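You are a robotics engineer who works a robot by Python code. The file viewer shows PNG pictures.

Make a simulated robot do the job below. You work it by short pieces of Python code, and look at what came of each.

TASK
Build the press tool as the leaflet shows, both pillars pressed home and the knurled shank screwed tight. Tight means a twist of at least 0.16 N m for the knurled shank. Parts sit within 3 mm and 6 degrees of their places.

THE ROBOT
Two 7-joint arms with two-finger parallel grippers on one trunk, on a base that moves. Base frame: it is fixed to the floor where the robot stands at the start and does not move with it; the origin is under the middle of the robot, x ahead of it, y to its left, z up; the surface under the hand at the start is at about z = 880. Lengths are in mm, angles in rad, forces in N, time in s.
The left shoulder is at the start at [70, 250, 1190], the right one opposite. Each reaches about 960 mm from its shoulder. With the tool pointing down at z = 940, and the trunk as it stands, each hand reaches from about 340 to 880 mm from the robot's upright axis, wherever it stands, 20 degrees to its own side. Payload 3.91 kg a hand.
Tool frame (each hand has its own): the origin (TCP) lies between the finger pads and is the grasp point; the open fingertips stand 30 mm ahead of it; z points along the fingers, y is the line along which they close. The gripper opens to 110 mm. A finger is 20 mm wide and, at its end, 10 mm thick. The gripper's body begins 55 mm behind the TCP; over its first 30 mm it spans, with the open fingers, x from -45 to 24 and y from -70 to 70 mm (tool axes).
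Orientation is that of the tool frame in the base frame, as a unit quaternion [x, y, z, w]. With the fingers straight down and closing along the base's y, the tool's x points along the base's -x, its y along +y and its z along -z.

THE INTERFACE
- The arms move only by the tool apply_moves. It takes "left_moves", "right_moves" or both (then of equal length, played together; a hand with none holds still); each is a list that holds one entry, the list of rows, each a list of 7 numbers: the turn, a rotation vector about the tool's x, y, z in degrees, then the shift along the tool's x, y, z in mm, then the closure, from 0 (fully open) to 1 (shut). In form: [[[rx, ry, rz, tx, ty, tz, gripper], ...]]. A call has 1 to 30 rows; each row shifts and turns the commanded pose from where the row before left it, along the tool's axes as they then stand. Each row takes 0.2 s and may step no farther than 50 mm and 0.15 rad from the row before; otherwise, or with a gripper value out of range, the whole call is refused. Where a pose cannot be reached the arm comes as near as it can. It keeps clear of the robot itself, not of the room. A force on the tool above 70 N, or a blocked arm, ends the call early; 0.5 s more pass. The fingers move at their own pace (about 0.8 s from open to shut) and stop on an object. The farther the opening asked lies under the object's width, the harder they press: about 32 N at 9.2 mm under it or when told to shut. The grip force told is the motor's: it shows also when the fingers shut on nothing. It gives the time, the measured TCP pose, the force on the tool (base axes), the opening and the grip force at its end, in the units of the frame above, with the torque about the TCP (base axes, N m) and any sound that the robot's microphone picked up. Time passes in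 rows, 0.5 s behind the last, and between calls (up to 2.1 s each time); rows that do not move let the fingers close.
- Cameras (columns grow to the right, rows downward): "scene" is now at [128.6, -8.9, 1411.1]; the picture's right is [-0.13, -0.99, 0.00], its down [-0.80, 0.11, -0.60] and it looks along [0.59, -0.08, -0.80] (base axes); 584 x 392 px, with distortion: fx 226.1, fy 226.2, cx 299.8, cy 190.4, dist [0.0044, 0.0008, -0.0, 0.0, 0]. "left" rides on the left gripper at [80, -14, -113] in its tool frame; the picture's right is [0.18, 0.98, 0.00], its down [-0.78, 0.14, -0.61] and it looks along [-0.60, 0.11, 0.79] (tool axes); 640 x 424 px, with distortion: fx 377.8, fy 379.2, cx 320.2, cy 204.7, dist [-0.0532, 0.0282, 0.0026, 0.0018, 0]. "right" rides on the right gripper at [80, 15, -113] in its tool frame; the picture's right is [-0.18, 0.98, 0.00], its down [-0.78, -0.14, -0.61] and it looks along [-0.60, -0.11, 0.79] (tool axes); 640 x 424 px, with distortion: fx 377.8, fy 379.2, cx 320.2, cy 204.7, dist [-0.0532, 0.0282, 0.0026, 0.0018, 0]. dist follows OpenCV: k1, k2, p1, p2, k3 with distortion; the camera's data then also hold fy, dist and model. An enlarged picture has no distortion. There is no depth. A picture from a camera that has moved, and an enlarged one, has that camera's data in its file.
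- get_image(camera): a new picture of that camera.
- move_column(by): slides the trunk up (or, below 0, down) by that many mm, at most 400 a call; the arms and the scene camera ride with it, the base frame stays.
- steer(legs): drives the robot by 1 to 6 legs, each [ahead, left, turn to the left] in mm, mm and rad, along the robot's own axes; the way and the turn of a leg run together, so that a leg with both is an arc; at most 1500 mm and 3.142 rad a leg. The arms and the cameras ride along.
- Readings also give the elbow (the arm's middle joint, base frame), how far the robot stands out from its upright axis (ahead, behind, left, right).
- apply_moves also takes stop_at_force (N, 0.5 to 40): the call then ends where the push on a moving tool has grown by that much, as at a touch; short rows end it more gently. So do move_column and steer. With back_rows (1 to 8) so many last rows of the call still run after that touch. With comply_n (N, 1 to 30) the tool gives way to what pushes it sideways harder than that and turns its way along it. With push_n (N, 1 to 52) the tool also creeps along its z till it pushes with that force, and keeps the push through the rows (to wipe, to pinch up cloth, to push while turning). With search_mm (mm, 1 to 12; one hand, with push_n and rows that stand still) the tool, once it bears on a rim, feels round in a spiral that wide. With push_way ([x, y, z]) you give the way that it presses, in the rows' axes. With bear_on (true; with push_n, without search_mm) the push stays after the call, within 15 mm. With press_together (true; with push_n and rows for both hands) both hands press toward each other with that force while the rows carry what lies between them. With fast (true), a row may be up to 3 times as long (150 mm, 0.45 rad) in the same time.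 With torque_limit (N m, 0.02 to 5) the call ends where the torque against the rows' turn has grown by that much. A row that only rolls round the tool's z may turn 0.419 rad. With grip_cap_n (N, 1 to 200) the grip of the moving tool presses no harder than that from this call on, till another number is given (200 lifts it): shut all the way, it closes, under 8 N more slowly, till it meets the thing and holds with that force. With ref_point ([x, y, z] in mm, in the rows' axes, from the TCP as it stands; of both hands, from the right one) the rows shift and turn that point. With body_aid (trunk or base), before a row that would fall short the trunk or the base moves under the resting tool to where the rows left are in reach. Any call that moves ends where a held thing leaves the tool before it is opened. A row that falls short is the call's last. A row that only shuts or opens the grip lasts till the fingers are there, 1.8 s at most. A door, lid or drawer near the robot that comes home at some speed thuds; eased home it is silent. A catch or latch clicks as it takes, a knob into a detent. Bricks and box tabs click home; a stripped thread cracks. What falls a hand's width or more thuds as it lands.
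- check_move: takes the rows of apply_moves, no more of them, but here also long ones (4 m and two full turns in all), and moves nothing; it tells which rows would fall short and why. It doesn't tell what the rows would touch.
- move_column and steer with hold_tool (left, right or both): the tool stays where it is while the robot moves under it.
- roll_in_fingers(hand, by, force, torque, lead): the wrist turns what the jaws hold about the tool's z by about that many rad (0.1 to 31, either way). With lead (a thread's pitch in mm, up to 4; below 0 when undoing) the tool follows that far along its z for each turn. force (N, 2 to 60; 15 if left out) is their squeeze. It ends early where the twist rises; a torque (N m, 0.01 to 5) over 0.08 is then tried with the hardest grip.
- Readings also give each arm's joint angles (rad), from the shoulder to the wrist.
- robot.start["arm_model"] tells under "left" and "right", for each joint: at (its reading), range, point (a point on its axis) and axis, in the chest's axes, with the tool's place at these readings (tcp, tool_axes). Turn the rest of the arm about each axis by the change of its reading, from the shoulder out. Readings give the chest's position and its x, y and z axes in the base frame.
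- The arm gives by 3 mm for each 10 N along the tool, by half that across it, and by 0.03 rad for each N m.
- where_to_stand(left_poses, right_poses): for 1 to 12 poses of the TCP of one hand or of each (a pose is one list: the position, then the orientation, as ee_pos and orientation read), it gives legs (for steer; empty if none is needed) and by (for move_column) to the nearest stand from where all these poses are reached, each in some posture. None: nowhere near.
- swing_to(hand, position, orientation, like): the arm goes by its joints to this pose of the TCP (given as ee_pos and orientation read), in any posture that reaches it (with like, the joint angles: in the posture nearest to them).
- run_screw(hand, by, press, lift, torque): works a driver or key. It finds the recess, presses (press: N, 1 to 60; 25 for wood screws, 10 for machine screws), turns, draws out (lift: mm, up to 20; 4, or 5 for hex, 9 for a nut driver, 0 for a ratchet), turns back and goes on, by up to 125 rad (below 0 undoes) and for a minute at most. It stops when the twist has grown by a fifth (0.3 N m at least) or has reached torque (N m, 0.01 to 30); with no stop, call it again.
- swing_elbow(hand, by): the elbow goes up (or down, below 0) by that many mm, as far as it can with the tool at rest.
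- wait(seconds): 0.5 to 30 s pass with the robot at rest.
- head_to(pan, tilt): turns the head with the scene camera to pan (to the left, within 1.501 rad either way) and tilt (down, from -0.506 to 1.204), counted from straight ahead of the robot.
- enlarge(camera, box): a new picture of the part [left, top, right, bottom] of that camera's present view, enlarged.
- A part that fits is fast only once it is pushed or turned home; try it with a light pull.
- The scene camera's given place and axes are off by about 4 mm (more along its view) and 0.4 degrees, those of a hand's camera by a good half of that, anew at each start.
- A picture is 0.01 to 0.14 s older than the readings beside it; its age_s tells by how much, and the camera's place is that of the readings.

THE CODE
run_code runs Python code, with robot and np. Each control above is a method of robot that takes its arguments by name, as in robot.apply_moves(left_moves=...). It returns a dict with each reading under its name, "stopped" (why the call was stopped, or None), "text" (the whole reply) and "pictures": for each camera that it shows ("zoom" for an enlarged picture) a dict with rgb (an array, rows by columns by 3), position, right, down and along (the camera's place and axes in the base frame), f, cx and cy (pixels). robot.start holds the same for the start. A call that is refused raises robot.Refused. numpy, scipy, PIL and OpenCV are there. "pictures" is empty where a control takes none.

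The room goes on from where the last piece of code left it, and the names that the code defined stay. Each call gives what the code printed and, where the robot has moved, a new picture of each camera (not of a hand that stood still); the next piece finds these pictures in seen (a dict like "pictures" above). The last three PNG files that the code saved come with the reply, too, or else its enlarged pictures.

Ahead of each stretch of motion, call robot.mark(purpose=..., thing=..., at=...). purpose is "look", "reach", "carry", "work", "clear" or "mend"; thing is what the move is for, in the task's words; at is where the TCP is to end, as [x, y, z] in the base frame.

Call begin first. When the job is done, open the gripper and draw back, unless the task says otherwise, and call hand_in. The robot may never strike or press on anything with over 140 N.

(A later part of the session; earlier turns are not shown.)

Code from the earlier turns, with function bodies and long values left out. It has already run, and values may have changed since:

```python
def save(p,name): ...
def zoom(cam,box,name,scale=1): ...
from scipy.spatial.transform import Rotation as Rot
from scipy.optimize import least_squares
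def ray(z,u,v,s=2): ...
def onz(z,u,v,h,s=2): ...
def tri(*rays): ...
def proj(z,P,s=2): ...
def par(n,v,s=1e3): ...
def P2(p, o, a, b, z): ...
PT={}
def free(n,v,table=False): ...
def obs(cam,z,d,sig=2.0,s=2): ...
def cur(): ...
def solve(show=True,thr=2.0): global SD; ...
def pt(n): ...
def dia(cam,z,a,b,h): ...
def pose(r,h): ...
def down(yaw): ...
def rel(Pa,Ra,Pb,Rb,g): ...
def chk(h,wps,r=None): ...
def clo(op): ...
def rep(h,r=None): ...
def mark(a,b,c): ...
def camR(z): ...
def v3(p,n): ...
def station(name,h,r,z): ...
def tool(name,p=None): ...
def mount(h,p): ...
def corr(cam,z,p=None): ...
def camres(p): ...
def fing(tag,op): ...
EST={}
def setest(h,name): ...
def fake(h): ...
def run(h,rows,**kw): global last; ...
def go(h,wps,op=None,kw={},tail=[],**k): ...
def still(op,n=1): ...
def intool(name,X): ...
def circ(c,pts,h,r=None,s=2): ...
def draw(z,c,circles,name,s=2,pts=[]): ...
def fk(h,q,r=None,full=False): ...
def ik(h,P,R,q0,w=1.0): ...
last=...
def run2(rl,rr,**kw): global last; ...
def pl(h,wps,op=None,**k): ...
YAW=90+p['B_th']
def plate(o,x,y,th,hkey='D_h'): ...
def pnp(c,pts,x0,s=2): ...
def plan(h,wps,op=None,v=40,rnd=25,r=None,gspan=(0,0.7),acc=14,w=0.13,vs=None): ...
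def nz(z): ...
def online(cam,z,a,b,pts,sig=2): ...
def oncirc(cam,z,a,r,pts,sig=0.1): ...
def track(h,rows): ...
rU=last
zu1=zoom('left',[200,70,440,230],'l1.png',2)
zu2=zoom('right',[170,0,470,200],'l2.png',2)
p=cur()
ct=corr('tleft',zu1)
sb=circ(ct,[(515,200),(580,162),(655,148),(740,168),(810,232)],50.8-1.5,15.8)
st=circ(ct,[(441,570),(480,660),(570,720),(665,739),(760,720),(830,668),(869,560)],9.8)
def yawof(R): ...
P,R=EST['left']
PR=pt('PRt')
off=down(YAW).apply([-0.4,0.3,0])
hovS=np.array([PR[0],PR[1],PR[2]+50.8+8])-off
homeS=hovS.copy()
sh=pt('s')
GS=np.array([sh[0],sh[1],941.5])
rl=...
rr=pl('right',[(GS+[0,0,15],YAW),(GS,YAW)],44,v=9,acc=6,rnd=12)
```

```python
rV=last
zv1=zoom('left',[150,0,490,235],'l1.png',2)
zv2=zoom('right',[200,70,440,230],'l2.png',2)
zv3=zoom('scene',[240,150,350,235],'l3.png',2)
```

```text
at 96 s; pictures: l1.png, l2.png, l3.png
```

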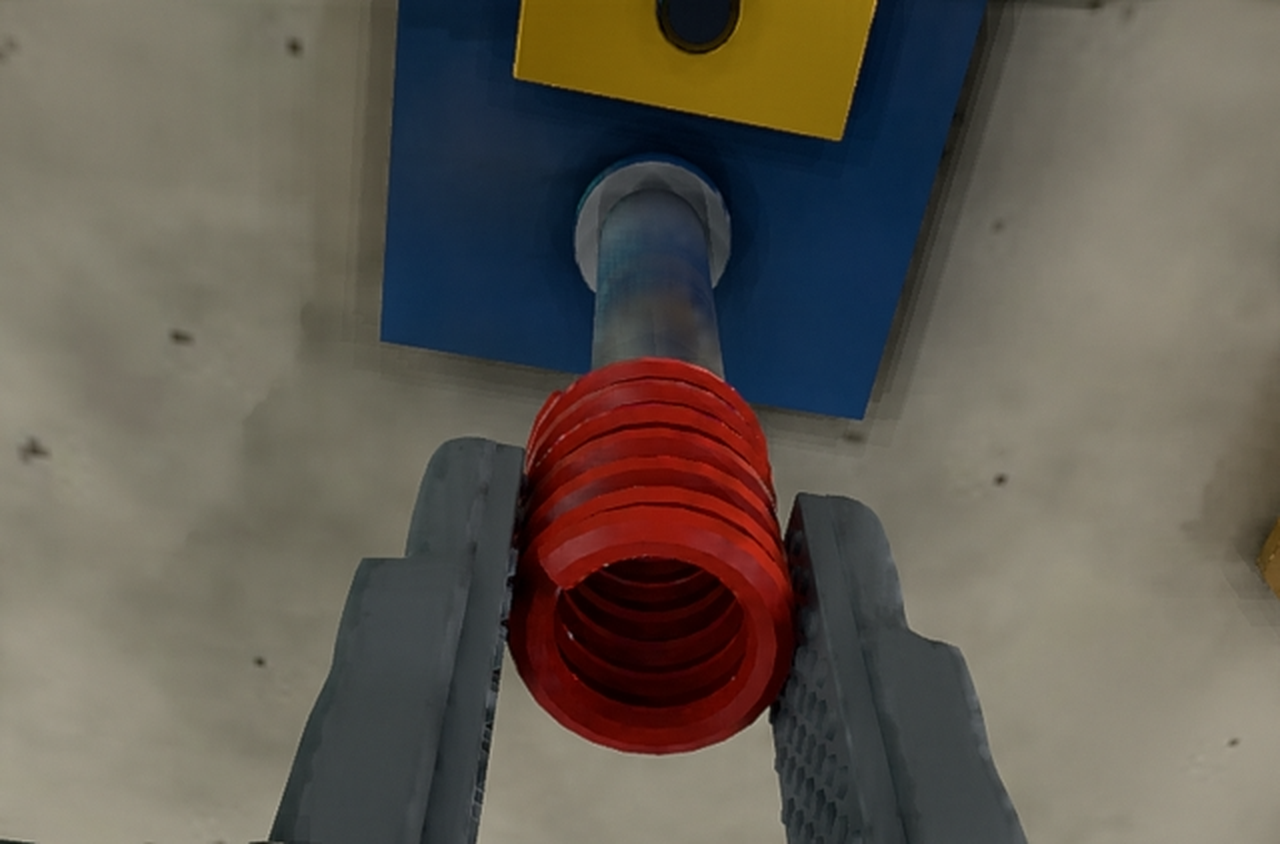

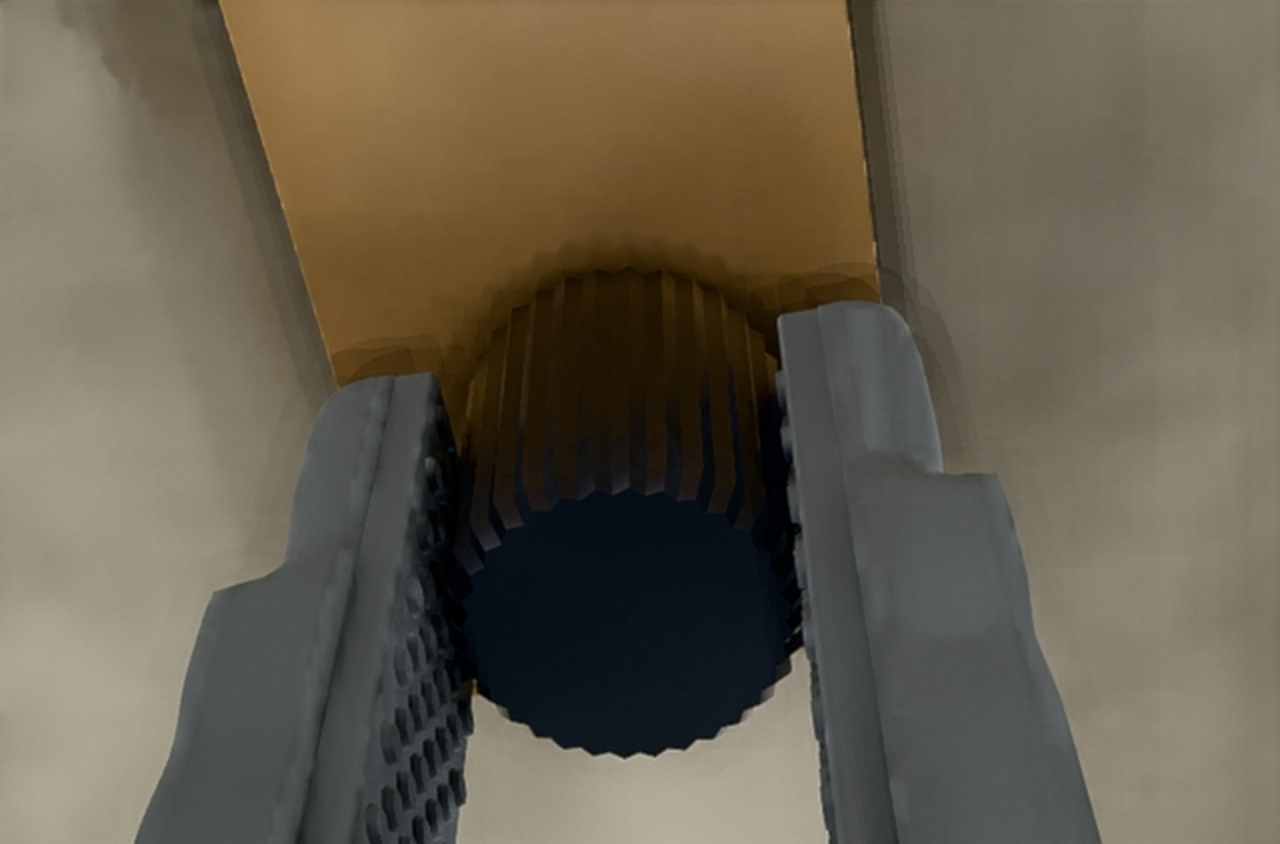

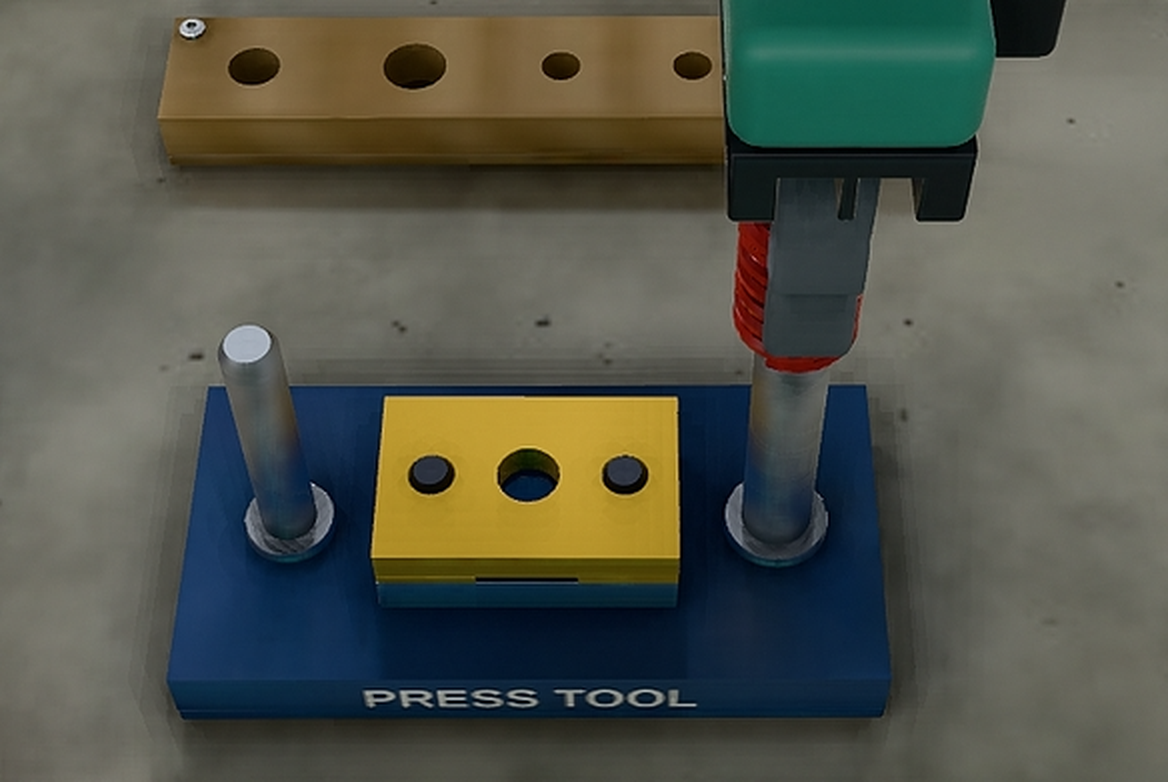

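```python
station('LV','left',rV,zv1)
par('Y2a',0,0.5);par('Y2b',0,0.5)
for nm,(sa,sb) in dict(FL=(1,-1),FR=(-1,-1),BR=(-1,1),BL=(1,1)).items():
    PT['H'+nm]=lambda p,sa=sa,sb=sb:P2(p,'B',sa*p['D_L']+p['Y2a'],sb*p['D_W']+p['Y2b'],p['zt']+p['B_h']+p['D_h']+p['Y_h'])
obs('LV',zv1,dict(BFR=(380,341),BBR=(863,419),HFR=(513,78),HBR=(841,141)),2);obs('LV',zv1,dict(PRc=(652.5,238)),3)
solve(False);p=cur()
print(tool('LV')[0],EST['left'][0],yawof(tool('LV')[1]),np.degrees(tool('LV')[1].as_matrix()[:2,2]),intool('LV',pt('PRt')),intool('LV',pt('PRc')))
ct=corr('tright',zv2)
print('shank top',circ(ct,[(467,610),(500,545),(560,501),(630,490),(710,511),(770,560),(792,630),(760,698),(700,738),(640,755),(560,745),(500,707)],4.6),'bottom',circ(ct,[(475,380),(515,308),(570,277),(630,267),(700,282),(760,335)],37.8))
```

```text
rms 0.39442822953767526
[ 435.54  -94.87 1051.72] [ 437.12  -94.52 1051.54] 82.19585291421077 [ 0.25 -0.11] [ 0.26  1.5  59.02] [  0.37   1.12 143.18]
shank top (array([-1.24,  0.04, 12.22]), np.float64(0.31)) bottom (array([-0.97, -0.13, 13.67]), np.float64(0.09))
at 96 s; pictures: none, as the robot has not moved
```

```python
Pt,Rt=tool('LV');EST['left']=(Pt*0.55+EST['left'][0]*0.45,Rt)
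PR=pt('PRt');homeS[:2]=(PR-off)[:2]
mark('carry','first spring',homeS)
go('left',[(homeS+[0,0,85],YAW),(homeS+[0,0,-4],YAW)],v=5,rnd=2,kw=dict(stop_at_force=10))
```

```text
t=100.8 left P=[438.  -95.3 960.9] yaw=82.13 tilt=[-0.48  0.03] F=[-0.6, -2.2, 0.1] T=[-0.08, -0.06, -0.02] op=30.6 grip=31.7 stopped=stopped in row 20 (left hand): the force on the tool changed by as much as was asked; the commanded pose now lies on the row's line, as far along as the tool got
    left joints allow a turn about the tool's z of : [2.967, -2.967]
    stopped in row 20 (left hand) : the force on the tool changed by as much as was asked; the commanded pose now lies on the row's line, as far along as the tool got
   reading - planned [ 0.93 -0.82  5.54]
at 101 s; pictures: scene, left
```

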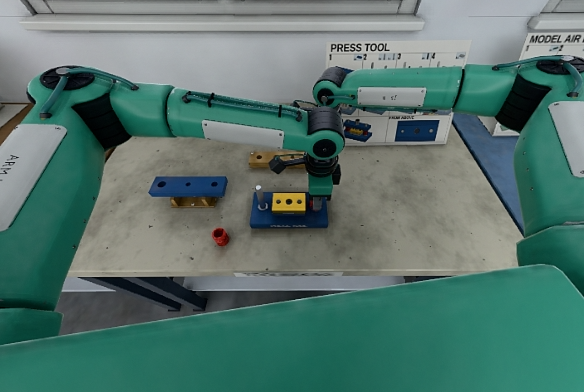

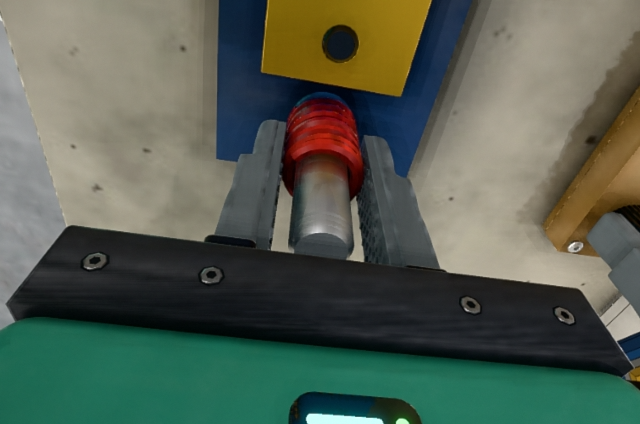

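```python
EST['left']=(np.array([437.3,-94.7,960.0]),down(YAW-0.1));P,R=EST['left']
s2=pt('sp2');GS2=np.array([s2[0],s2[1],931.0])
mark('clear','first spring',[P[0],P[1],1045])
run('left',still(52,1))
mark('reach','second spring',GS2)
go('left',[([P[0],P[1],1058],YAW),([GS2[0]+3,GS2[1]-18,1050],YAW),(GS2+[0,0,40],YAW)],56,v=42,vs=[30,42,22],rnd=[28,32],tail=still(56,1))
```

```text
t=101.3 left P=[438.3 -94.9 961. ] yaw=82.13 tilt=[-0.47  0.19] F=[-0.5, -0.6, -0.1] T=[-0.02, -0.01, -0.03] op=52.3 grip=0.1 stopped=None
    left_mean force : [0.03, -0.27, 0.01]
    right_mean force : [-0.33, -0.08, 0.18]
    left joints allow a turn about the tool's z of : [2.967, -2.967]
   reading - planned [ 1.  -0.2  1. ]
t=105.2 left P=[384.5 151.5 972.4] yaw=82.46 tilt=[-0.32  0.02] F=[0.7, 0.1, -0.3] T=[0.01, -0.04, -0.01] op=56.2 grip=0.0 stopped=None
    left joints allow a turn about the tool's z of : [2.793, -3.142]
   reading - planned [-0.27  1.05  1.4 ]
at 105 s; pictures: scene, left
```

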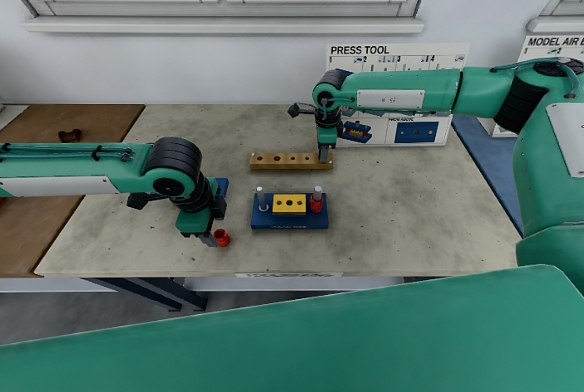

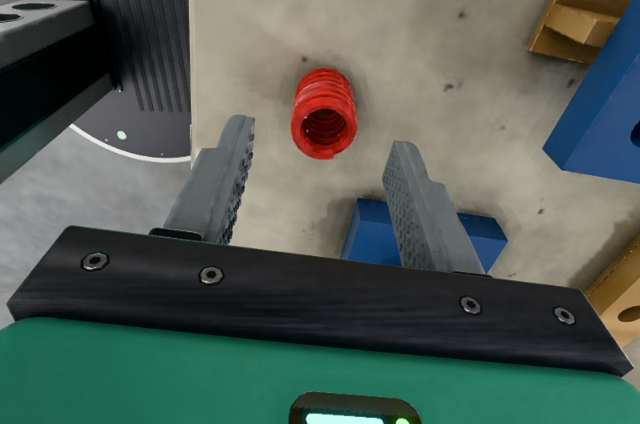

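```python
rW=last
zw1=zoom('left',[200,30,440,190],'l1.png',2)
zw2=zoom('left',[320,0,640,290],'l2.png',2)
```

```text
at 105 s; pictures: l1.png, l2.png
```

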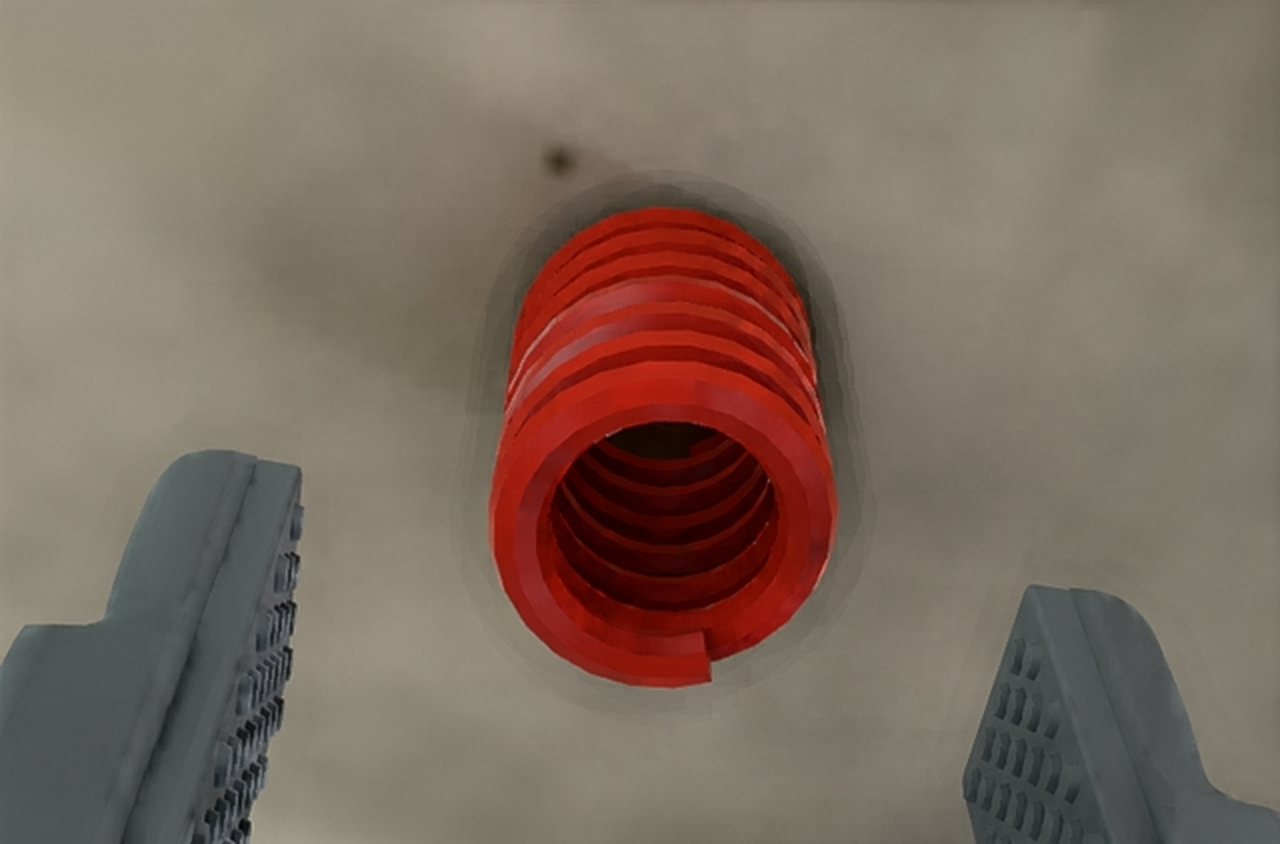

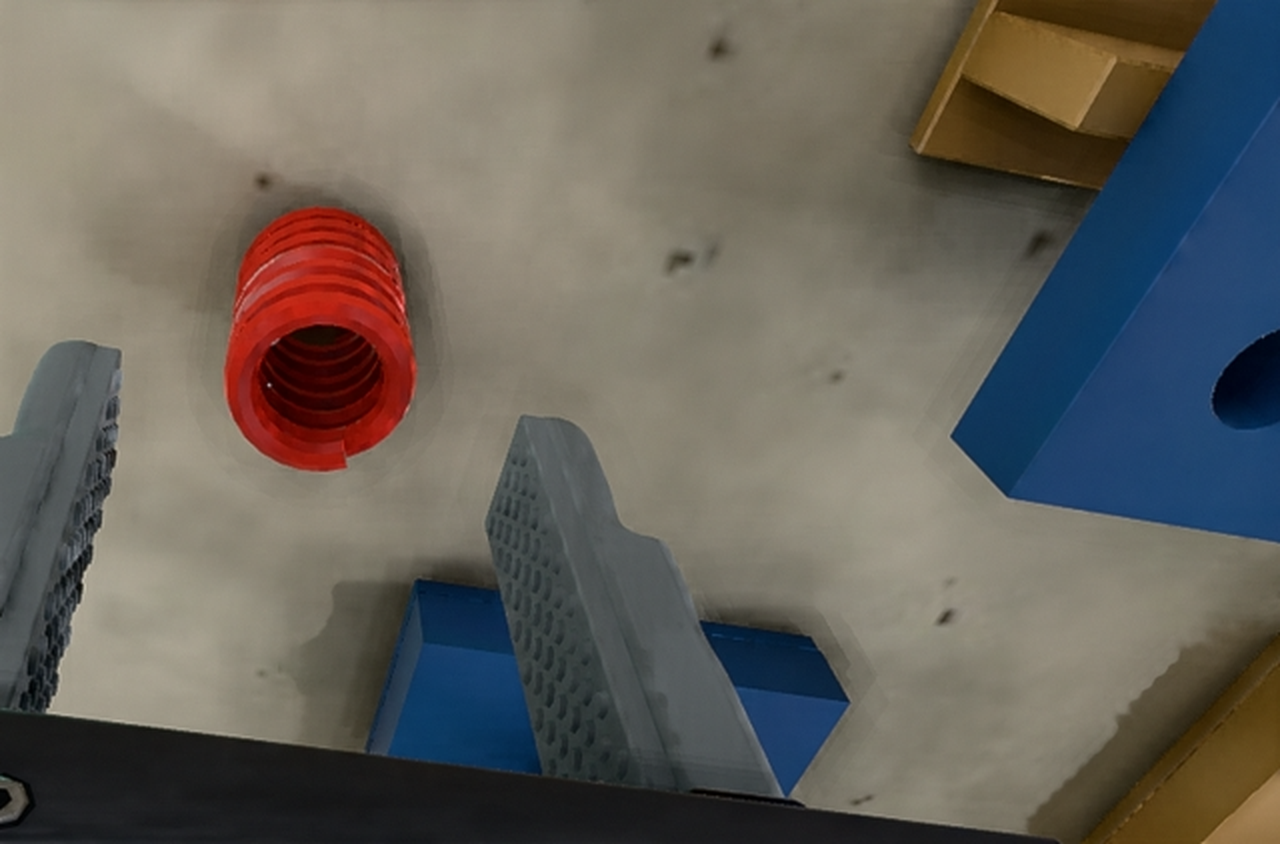

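```python
station('LW','left',rW,zw1)
obs('LW',zw1,dict(sp2=(659,532)),5)
obs('LW',zw2,dict(BFL=(421,642),BBL=(850,702),TFR=(1009,497),TFRb=(950,437),spA=(946,617)),2.5)
solve(False);p=cur()
print(tool('LW')[0],EST['left'][0],yawof(tool('LW')[1]),pt('sp2'),intool('LW',pt('sp2')))
ct=corr('tleft',zw1);hz=intool('LW',pt('sp2')*[1,1,0]+[0,0,p['zt']])[2]
sb=circ(ct,[(525,297),(580,230),(660,207),(745,228),(800,290)],hz-1.5,15.8);st=circ(ct,[(489,520),(520,612),(600,674),(780,628),(837,520)],hz-41);print(sb,st)
EST['left']=(tool('LW')[0]*0.7+EST['left'][0]*0.3,tool('LW')[1])
s2=pt('sp2');GS2=np.array([s2[0],s2[1],931.0])
go('left',[(GS2,YAW)],48,v=10,acc=6,tail=still(48,1)+still(0,1))
if abs(last['left_opening']-30.6)<2:
    PL=pt('PLt');hovS=np.array([PL[0],PL[1],PL[2]+50.8+8]);homeS=hovS.copy();homeS[2]=p['zt']+p['B_h']+5+50.8
    mark('carry','second spring',homeS)
    go('left',[(GS2+[4,-6,140],YAW),(hovS+[0,0,24],YAW),(hovS,YAW)],v=38,vs=[34,32,14],rnd=[50,14],tail=still(0,1))
```

```text
rms 0.3931300522026952
[383.87 151.1  972.76] [384.77 150.45 971.  ] 82.42375439839363 [384.51 150.21 922.56] [-0.68  1.04 50.2 ]
(array([-0.72,  1.83]), np.float64(0.15)) (array([-1.44,  1.32, 15.71]), np.float64(0.52))
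t=107.6 left P=[384.8 149.9 930.8] yaw=82.38 tilt=[-0.23  0.26] F=[-0.1, 0.4, -0.3] T=[0.0, 0.03, 0.0] op=30.5 grip=32.1 stopped=None
    left_mean force : [-0.18, -0.29, 0.18]
    right_mean force : [-0.2, 0.05, 0.02]
    left joints allow a turn about the tool's z of : [2.793, -3.142]
   reading - planned [ 0.29 -0.31 -0.2 ]
t=110.3 left P=[ 457.    41.2 1050.5] yaw=82.46 tilt=[0.26 0.23] F=[-0.1, -0.7, -0.6] T=[-0.01, 0.0, 0.0] op=30.5 grip=31.9 stopped=None
    left joints allow a turn about the tool's z of : [2.793, -3.142]
   reading - planned [ 0.93 -2.67 -0.71]
at 110 s; pictures: scene, left
```

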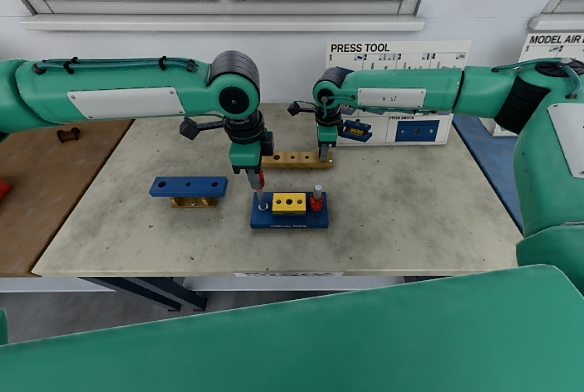

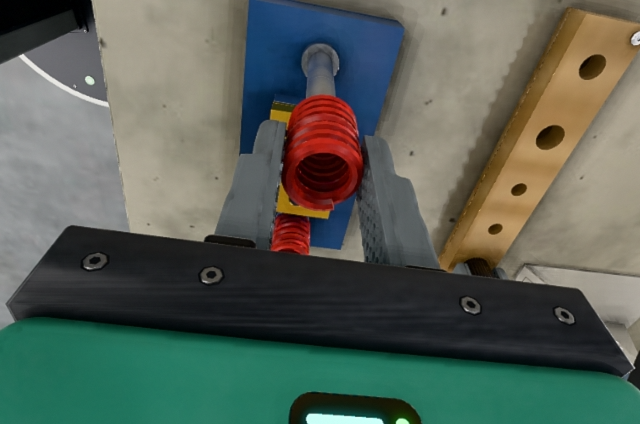

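```python
rX=last
zx1=zoom('left',[150,0,490,235],'l1.png',2)
zx2=zoom('left',[200,70,440,230],'l2.png',2)
```

```text
at 110 s; pictures: l1.png, l2.png
```

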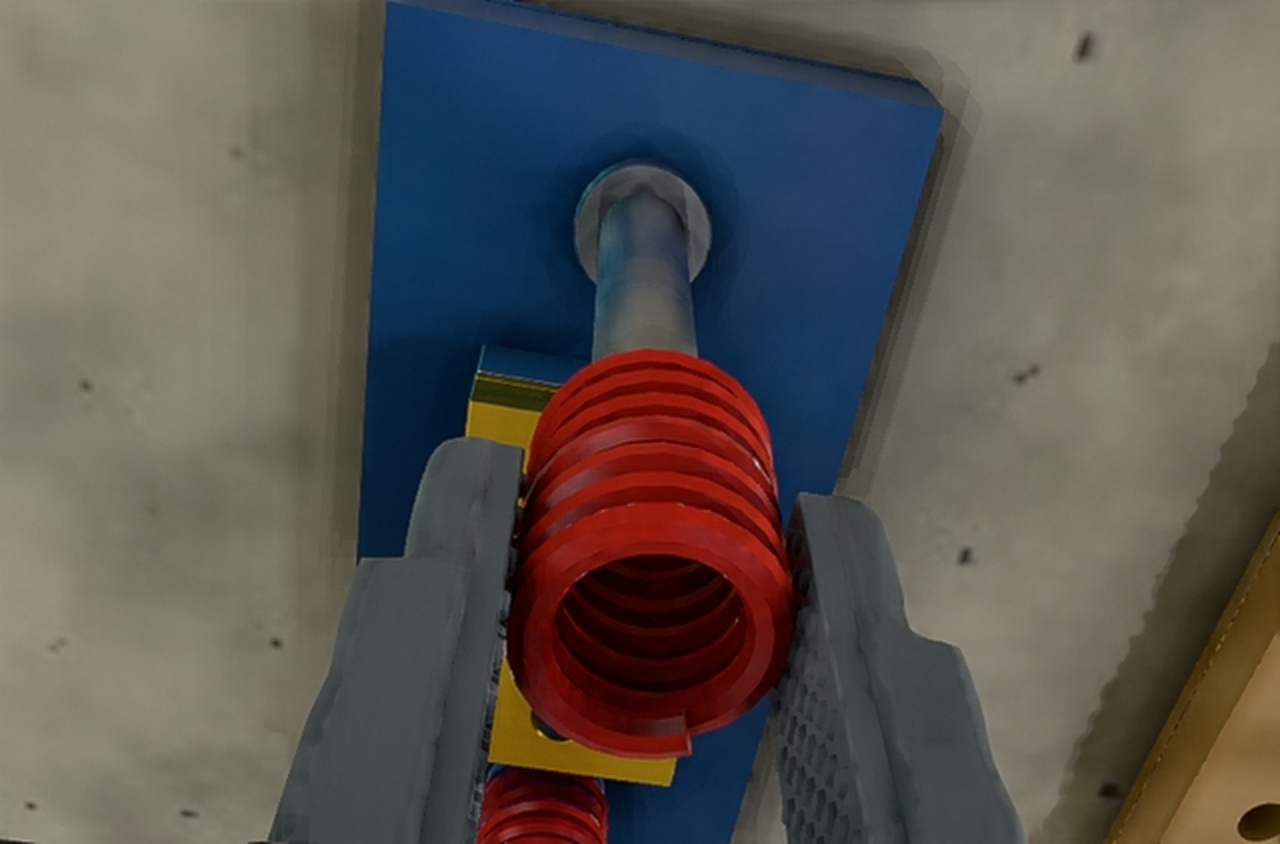

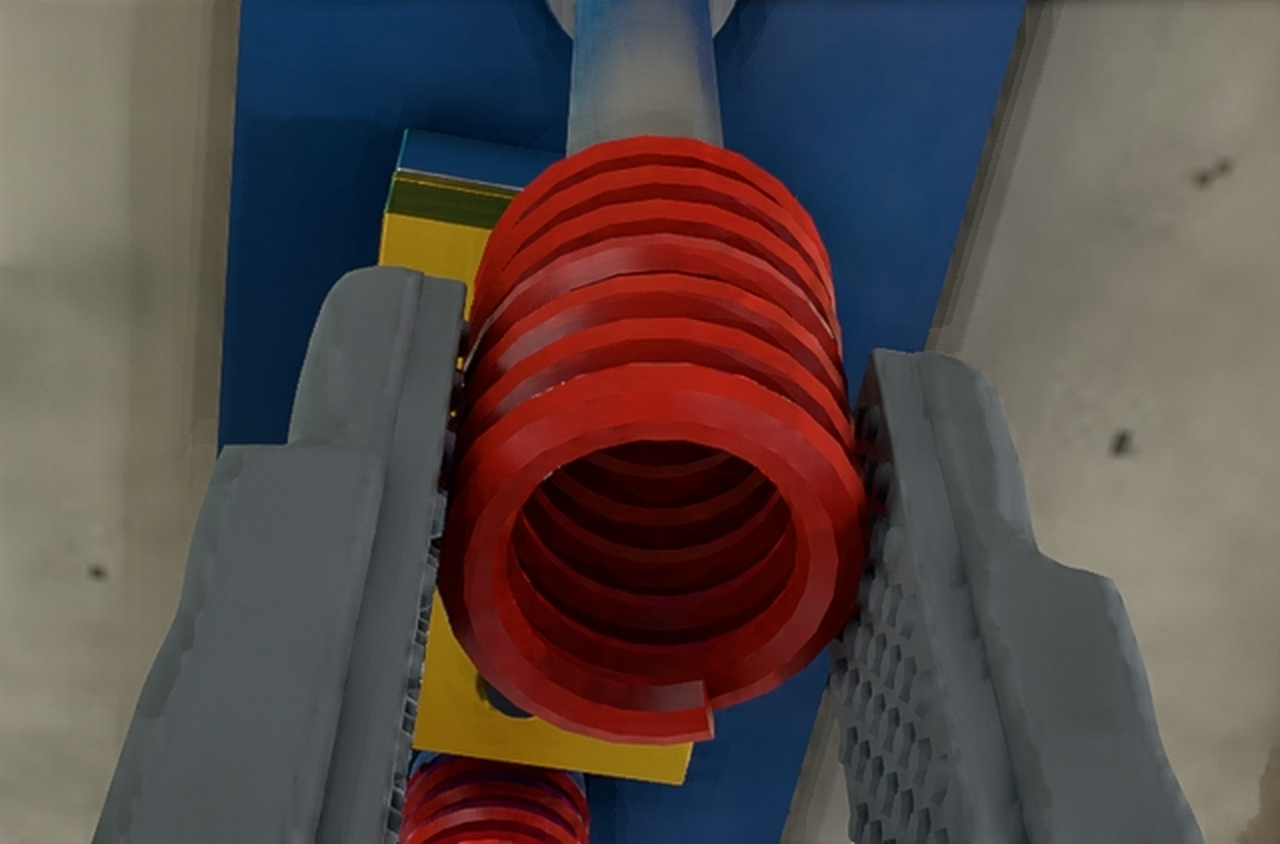

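```python
station('LX','left',rX,zx1)
obs('LX',zx1,dict(BBL=(943,108),BFL=(386,3),spA=(1086,47),spC=(966,556),HBR=(670,786),HFL=(469,401)),2.5);obs('LX',zx1,dict(PLc=(642.5,229)),3)
solve(False);p=cur()
ct=corr('tleft',zx2)
sb=circ(ct,[(500,220),(560,160),(650,135),(740,153),(810,218)],50.8-1.5,15.8);st=circ(ct,[(441,570),(480,665),(570,722),(780,685),(866,540)],9.8);print(sb,st)
print(tool('LX')[0],EST['left'][0],yawof(tool('LX')[1]),intool('LX',pt('PLt')),intool('LX',pt('PLc')))
off=down(YAW).apply([*((sb[0][:2]+st[0][:2])/2),0])
Pt,Rt=tool('LX');EST['left']=(Pt*0.6+EST['left'][0]*0.4,Rt)
homeS[:2]=(pt('PLc')-off)[:2];print(homeS)
if np.linalg.norm((homeS-Pt)[:2])<3:
    go('left',[(homeS+[0,0,85],YAW),(homeS+[0,0,-4],YAW)],v=5,rnd=2,kw=dict(stop_at_force=10))
```

```text
rms 0.40858521107456863
  big LX PLc [-0.55  6.09]
(array([0.86, 0.42]), np.float64(0.11)) (array([-0.04, -0.15, 15.5 ]), np.float64(0.54))
[ 456.33   42.07 1050.96] [ 456.07   43.87 1051.21] 82.41985887744161 [ 1.62 -0.68 58.51] [  1.41  -0.99 142.75]
[455.92  43.49 959.  ]
t=115.2 left P=[455.7  41.3 960.5] yaw=82.30 tilt=[-0.08  0.09] F=[-0.7, 0.0, -0.3] T=[-0.01, -0.01, -0.01] op=30.5 grip=32.5 stopped=stopped in row 20 (left hand): the force on the tool changed by as much as was asked; the commanded pose now lies on the row's line, as far along as the tool got
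    left joints allow a turn about the tool's z of : [2.793, -3.142]
    stopped in row 20 (left hand) : the force on the tool changed by as much as was asked; the commanded pose now lies on the row's line, as far along as the tool got
   reading - planned [-0.22 -2.19  5.5 ]
at 115 s; pictures: scene, left
```

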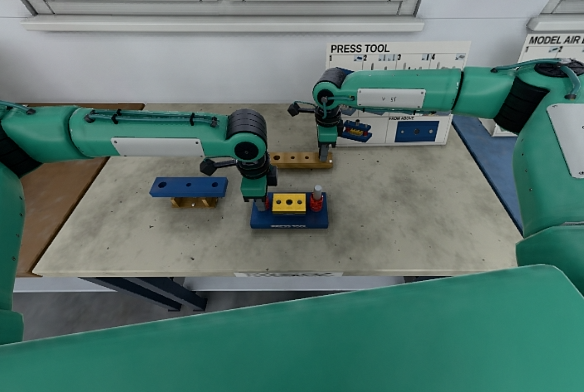

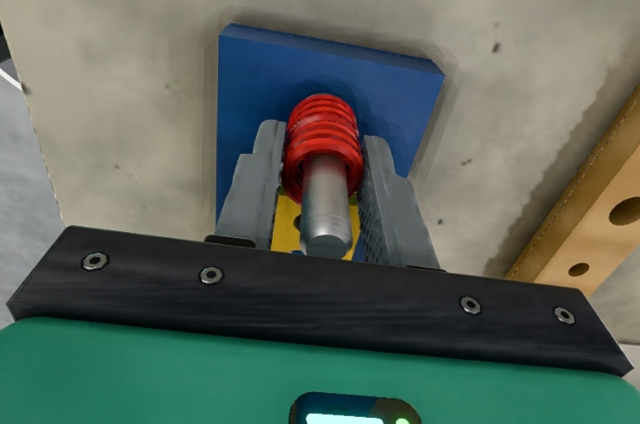

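```python
rY=last
zy1=zoom('left',[150,0,490,270],'l1.png',2)
T=pt('Tm');YT=270+p['T_th'];print(T,YT,p['T_h'],p['T_W'])
chk('left',[((456,43,1050),YAW),((500,150,1040),YAW+90),((T[0],T[1],1000),YT),((T[0],T[1],950),YT),((T[0],T[1],1030),YT),((520,150,1110),YAW+90),((447,-25,1110),YAW),((447,-25,985),YAW)])
```

```text
[532.34 235.53 939.16] 262.3741803078632 19.414908715990556 26.65688975355911
every row is in reach
at 115 s; pictures: scene, l1.png
```

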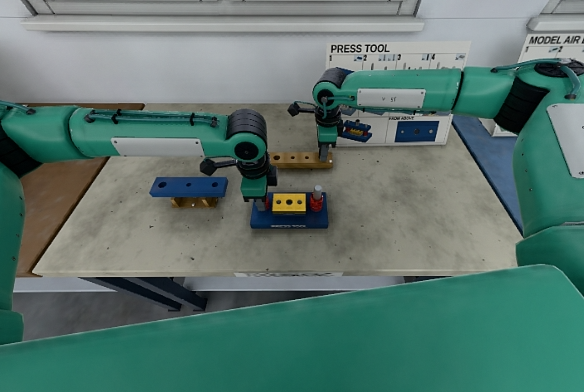

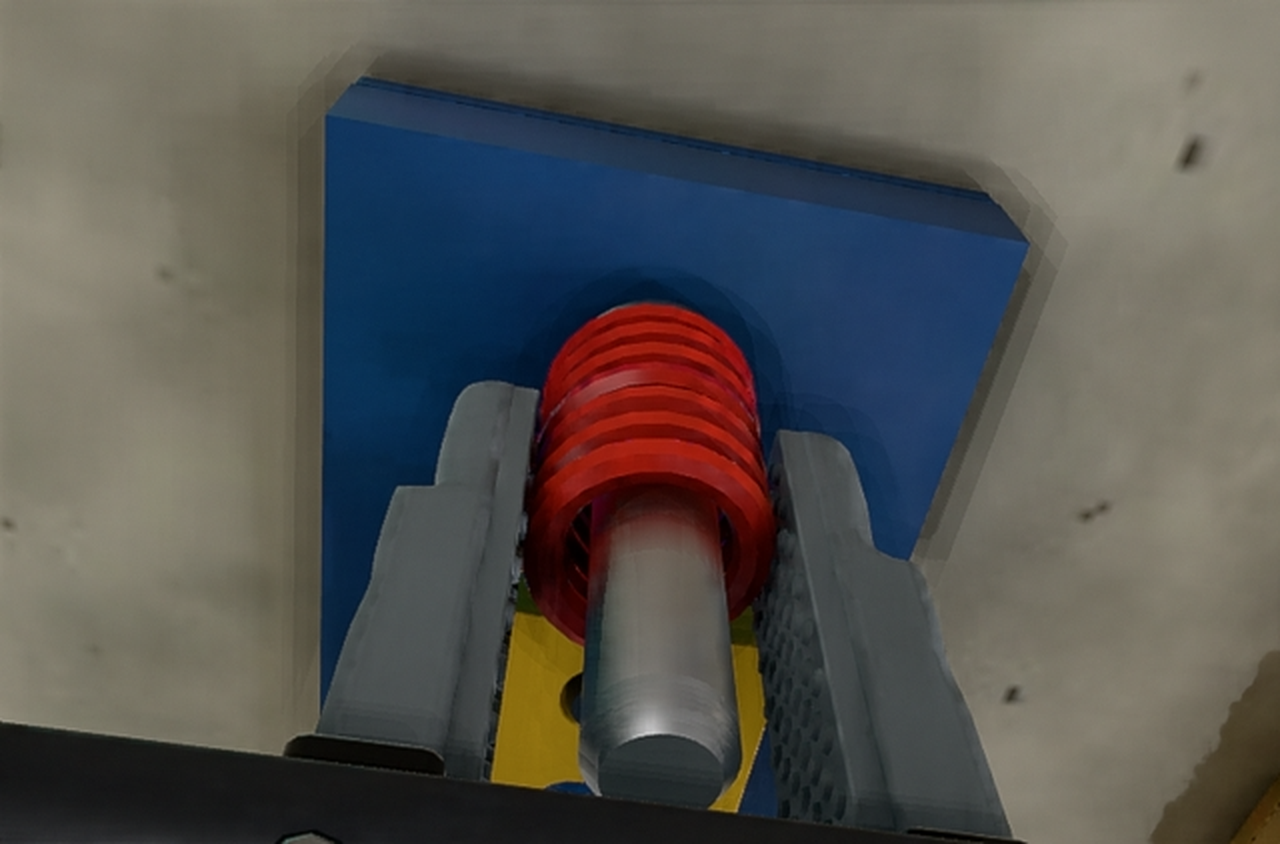

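```python
station('LY','left',rY,zy1)
obs('LY',zy1,dict(BBL=(1029,242),BFL=(325,114),spA=(1191,153),spC=(1012,694)),2.5)
f3=oncirc('LY',zy1,'PLt','rtop',[(598,778),(615,748),(660,734),(705,748),(724,780)],0.15)
solve(False);p=cur()
print(tool('LY')[0],yawof(tool('LY')[1]),intool('LY',pt('PLc')),intool('LY',pt('PLt')),np.array(f3(p)))
```

```text
rms 0.40916456275661894
  big LX PLc [-0.48  6.08]
[455.31  41.9  960.5 ] 82.34012481778075 [ 2.17  0.46 52.29] [  2.08   0.6  -31.58] [-0.18  0.3   0.23 -0.31  0.86]
at 115 s; pictures: none, as the robot has not moved
```

```python
EST['left']=tool('LY')
run('left',[[0,0,0,1.7,0.3,0.7,1]]+still(0,1)+still(52,1))
P,R=EST['left'];T=pt('Tm');GT=np.array([T[0],T[1],946.5])
mark('reach','top plate',GT)
go('left',[([P[0],P[1],1055],YAW),([490,140,1062],YAW+90),([GT[0],GT[1],1030],YT),(GT+[0,0,42],YT)],84,v=42,vs=[30,42,42,18],rnd=[24,50,20],w=0.145,gspan=(0.2,0.7),tail=still(84,1))
```

```text
t=116.1 left P=[454.4  45.2 959.1] yaw=82.46 tilt=[0. 0.] F=[0.9, -0.2, -0.5] T=[-0.01, -0.02, -0.02] op=52.6 grip=0.0 stopped=None
    left_mean force : [-0.34, -0.13, 0.41]
    right_mean force : [-0.26, -0.14, 0.14]
    left joints allow a turn about the tool's z of : [2.793, -3.142]
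   reading - planned [-1.43  1.66 -0.7 ]
t=122.8 left P=[532.  236.6 986.8] yaw=-97.70 tilt=[-0.15  0.17] F=[-0.2, 0.0, -0.7] T=[-0.02, 0.0, -0.02] op=83.7 grip=0.1 stopped=None
    left_mean force : [-0.26, 0.03, -0.4]
    right_mean force : [-0.1, -0.36, 0.31]
    left joints allow a turn about the tool's z of : [5.411, -0.524]
   reading - planned [-0.35  1.05 -1.7 ]
at 123 s; pictures: scene, left
```

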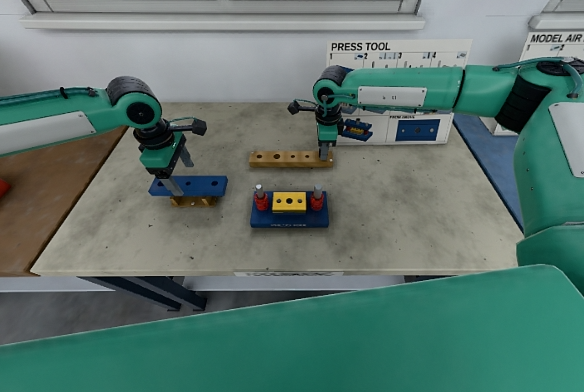

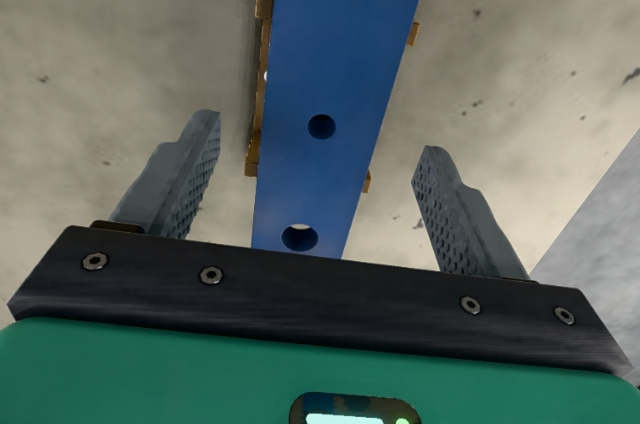

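```python
rZ=last
zz1=zoom('left',[110,0,530,270],'l1.png',2)
zz2=zoom('scene',[240,170,337,235],'l2.png',2)
```

```text
at 123 s; pictures: l1.png, l2.png
```

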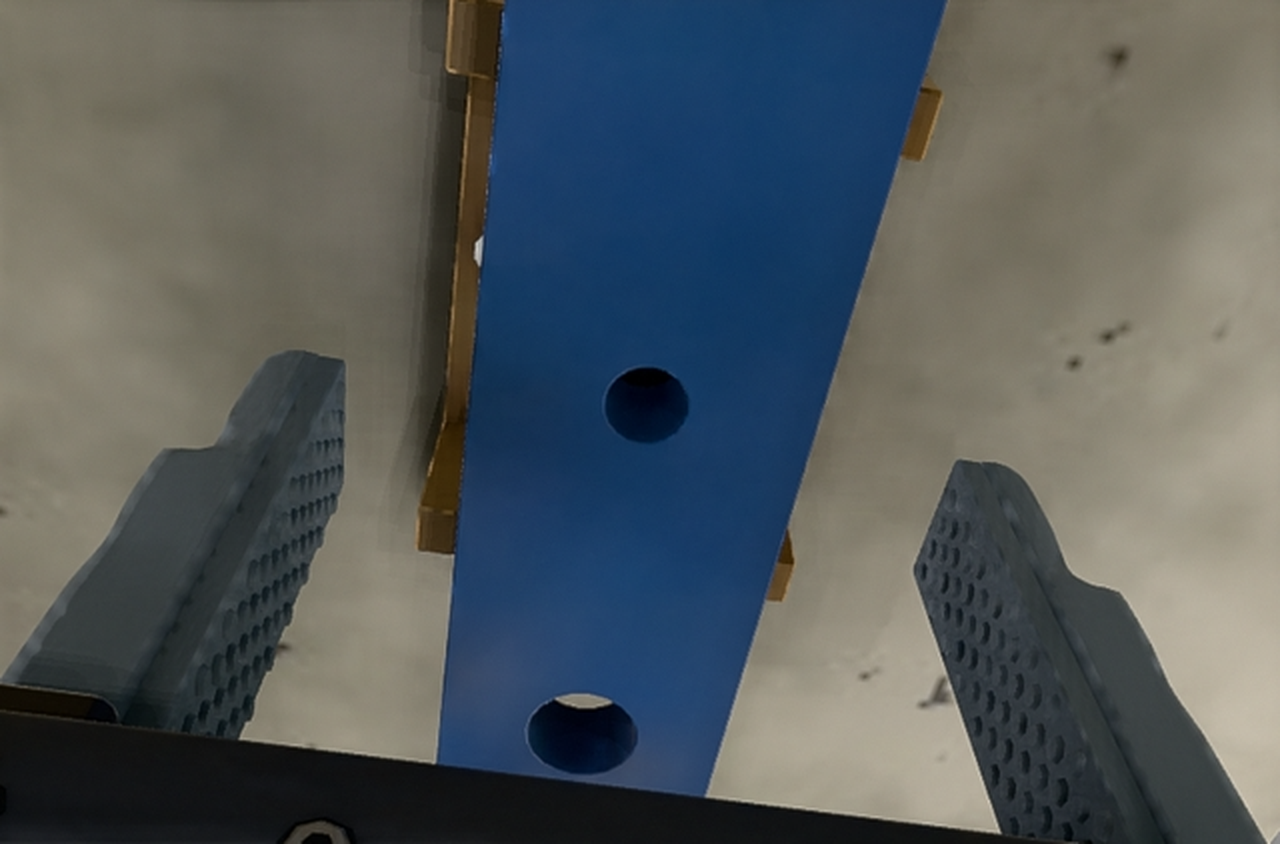

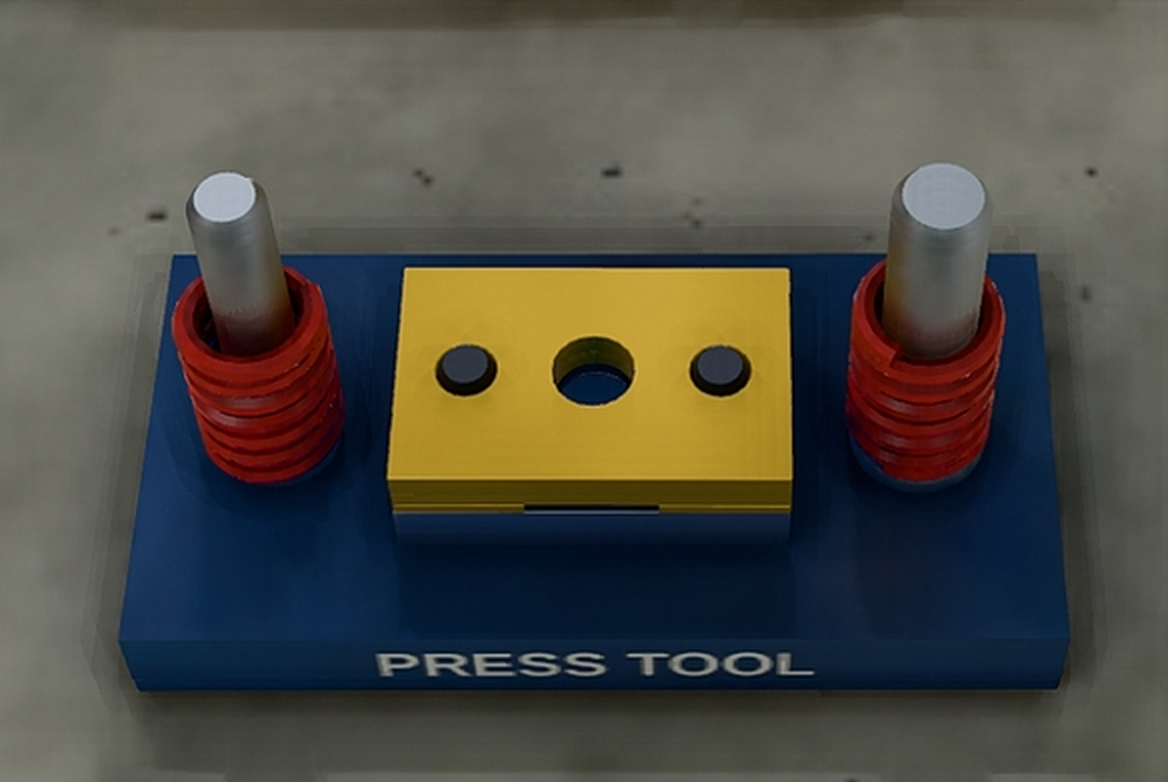

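```python
station('LZ','left',rZ,zz1)
obs('LZ',zz1,dict(Tm=(646,404.5),ThL=(582,733)),2)
f1=online('LZ',zz1,'TBL','TBR',[(505,4),(439,760)]);f2=online('LZ',zz1,'TFL','TFR',[(947,4),(706,794)])
solve(False);p=cur()
print(tool('LZ')[0],EST['left'][0],yawof(tool('LZ')[1]),intool('LZ',pt('Tm')),intool('LZ',pt('ThL')),np.array(f1(p)),np.array(f2(p)))
EST['left']=(tool('LZ')[0]*0.7+EST['left'][0]*0.3,tool('LZ')[1])
T=pt('Tm');YT=270+p['T_th'];GT=np.array([T[0],T[1]-0.5,946.5])
go('left',[(GT+[0,0,15],YT),(GT,YT)],72,v=10,acc=6,rnd=10,tail=still(72,1)+still(0,1))
```

```text
rms 0.4104029763680194
  big LX PLc [-0.48  6.1 ]
[532.46 237.54 986.74] [532.35 235.55 988.5 ] -97.57150420368319 [ 2.14 -0.37 47.53] [-67.89  -0.45  47.76] [ 0.65 -0.45] [-1.    0.02]
t=125.2 left P=[531.8 235.4 946.6] yaw=-97.54 tilt=[0. 0.] F=[1.9, 0.8, 0.3] T=[-0.15, 0.15, 0.04] op=54.1 grip=32.2 stopped=None
    left_mean force : [0.07, 0.32, 0.27]
    right_mean force : [-0.06, -0.21, -0.08]
    left joints allow a turn about the tool's z of : [5.411, -0.349]
   reading - planned [-0.59  0.35  0.1 ]
at 125 s; pictures: scene, left
```

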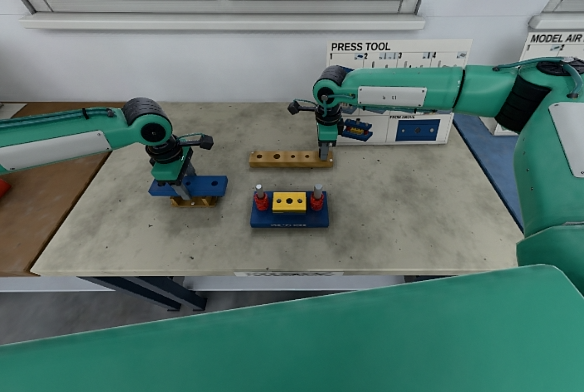

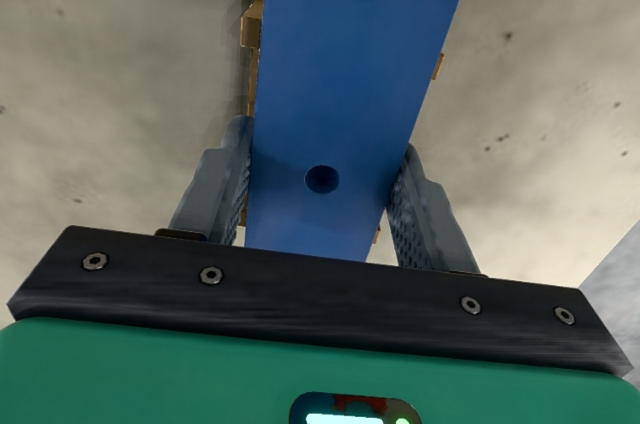

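```python
r1=last
z11=zoom('left',[110,0,530,280],'l1.png',2)
```

```text
at 125 s; pictures: l1.png
```

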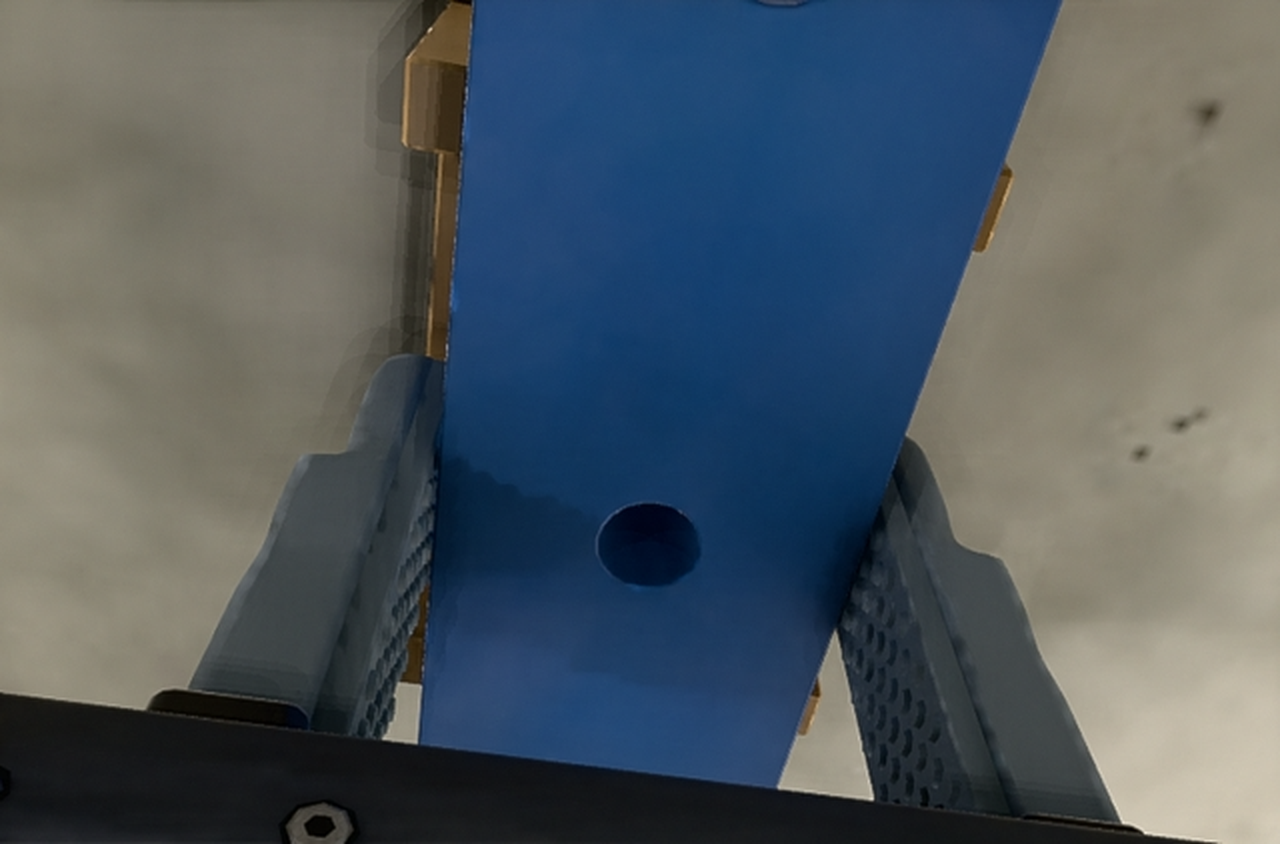

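```python
def fitbar(c,hole,le,re,x0=(0,0,7.4,0,0),W=None):
    W=W or cur()['T_W']
    def f(x):
        R=Rot.from_rotvec(np.radians([0,x[3],x[4]]));Q=lambda m:proj(c,x[:3]+R.apply(m))
        r=list(Q([0,0,0])-hole)
        for sg,pts in((-1,le),(1,re)):
            u,v=Q([-20,sg*W,0]),Q([50,sg*W,0]);d=(v-u)/np.linalg.norm(v-u)
            r+=[(q[0]-u[0])*d[1]-(q[1]-u[1])*d[0] for q in pts]
        return r
    so=least_squares(f,x0);return so.x,np.abs(so.fun).max().round(1)
topT=fitbar(corr('tleft',z11),(648,543.5),[(473,4),(419,740)],[(1061,4),(777,785)]);print(topT)
B=pt('Bm')
mark('carry','top plate',[B[0],B[1],978])
P,R=EST['left']
go('left',[(P+[0,0,55],YT)],v=16,acc=7)
z12=zoom('left',[110,0,530,280],'l1.png',2)
z13=zoom('scene',[125,140,245,220],'l2.png',2)
```

```text
(array([ 1.16, -0.13,  6.38,  0.5 ,  0.07]), np.float64(0.8))
t=126.8 left P=[ 532.7  235.3 1000.7] yaw=-97.70 tilt=[ 0.16 -0.01] F=[-0.6, -0.6, -5.6] T=[0.0, -0.03, 0.01] op=54.1 grip=31.8 stopped=None
    left joints allow a turn about the tool's z of : [5.411, -0.524]
   reading - planned [ 0.31  0.25 -0.8 ]
at 127 s; pictures: scene, left, l1.png, l2.png
```

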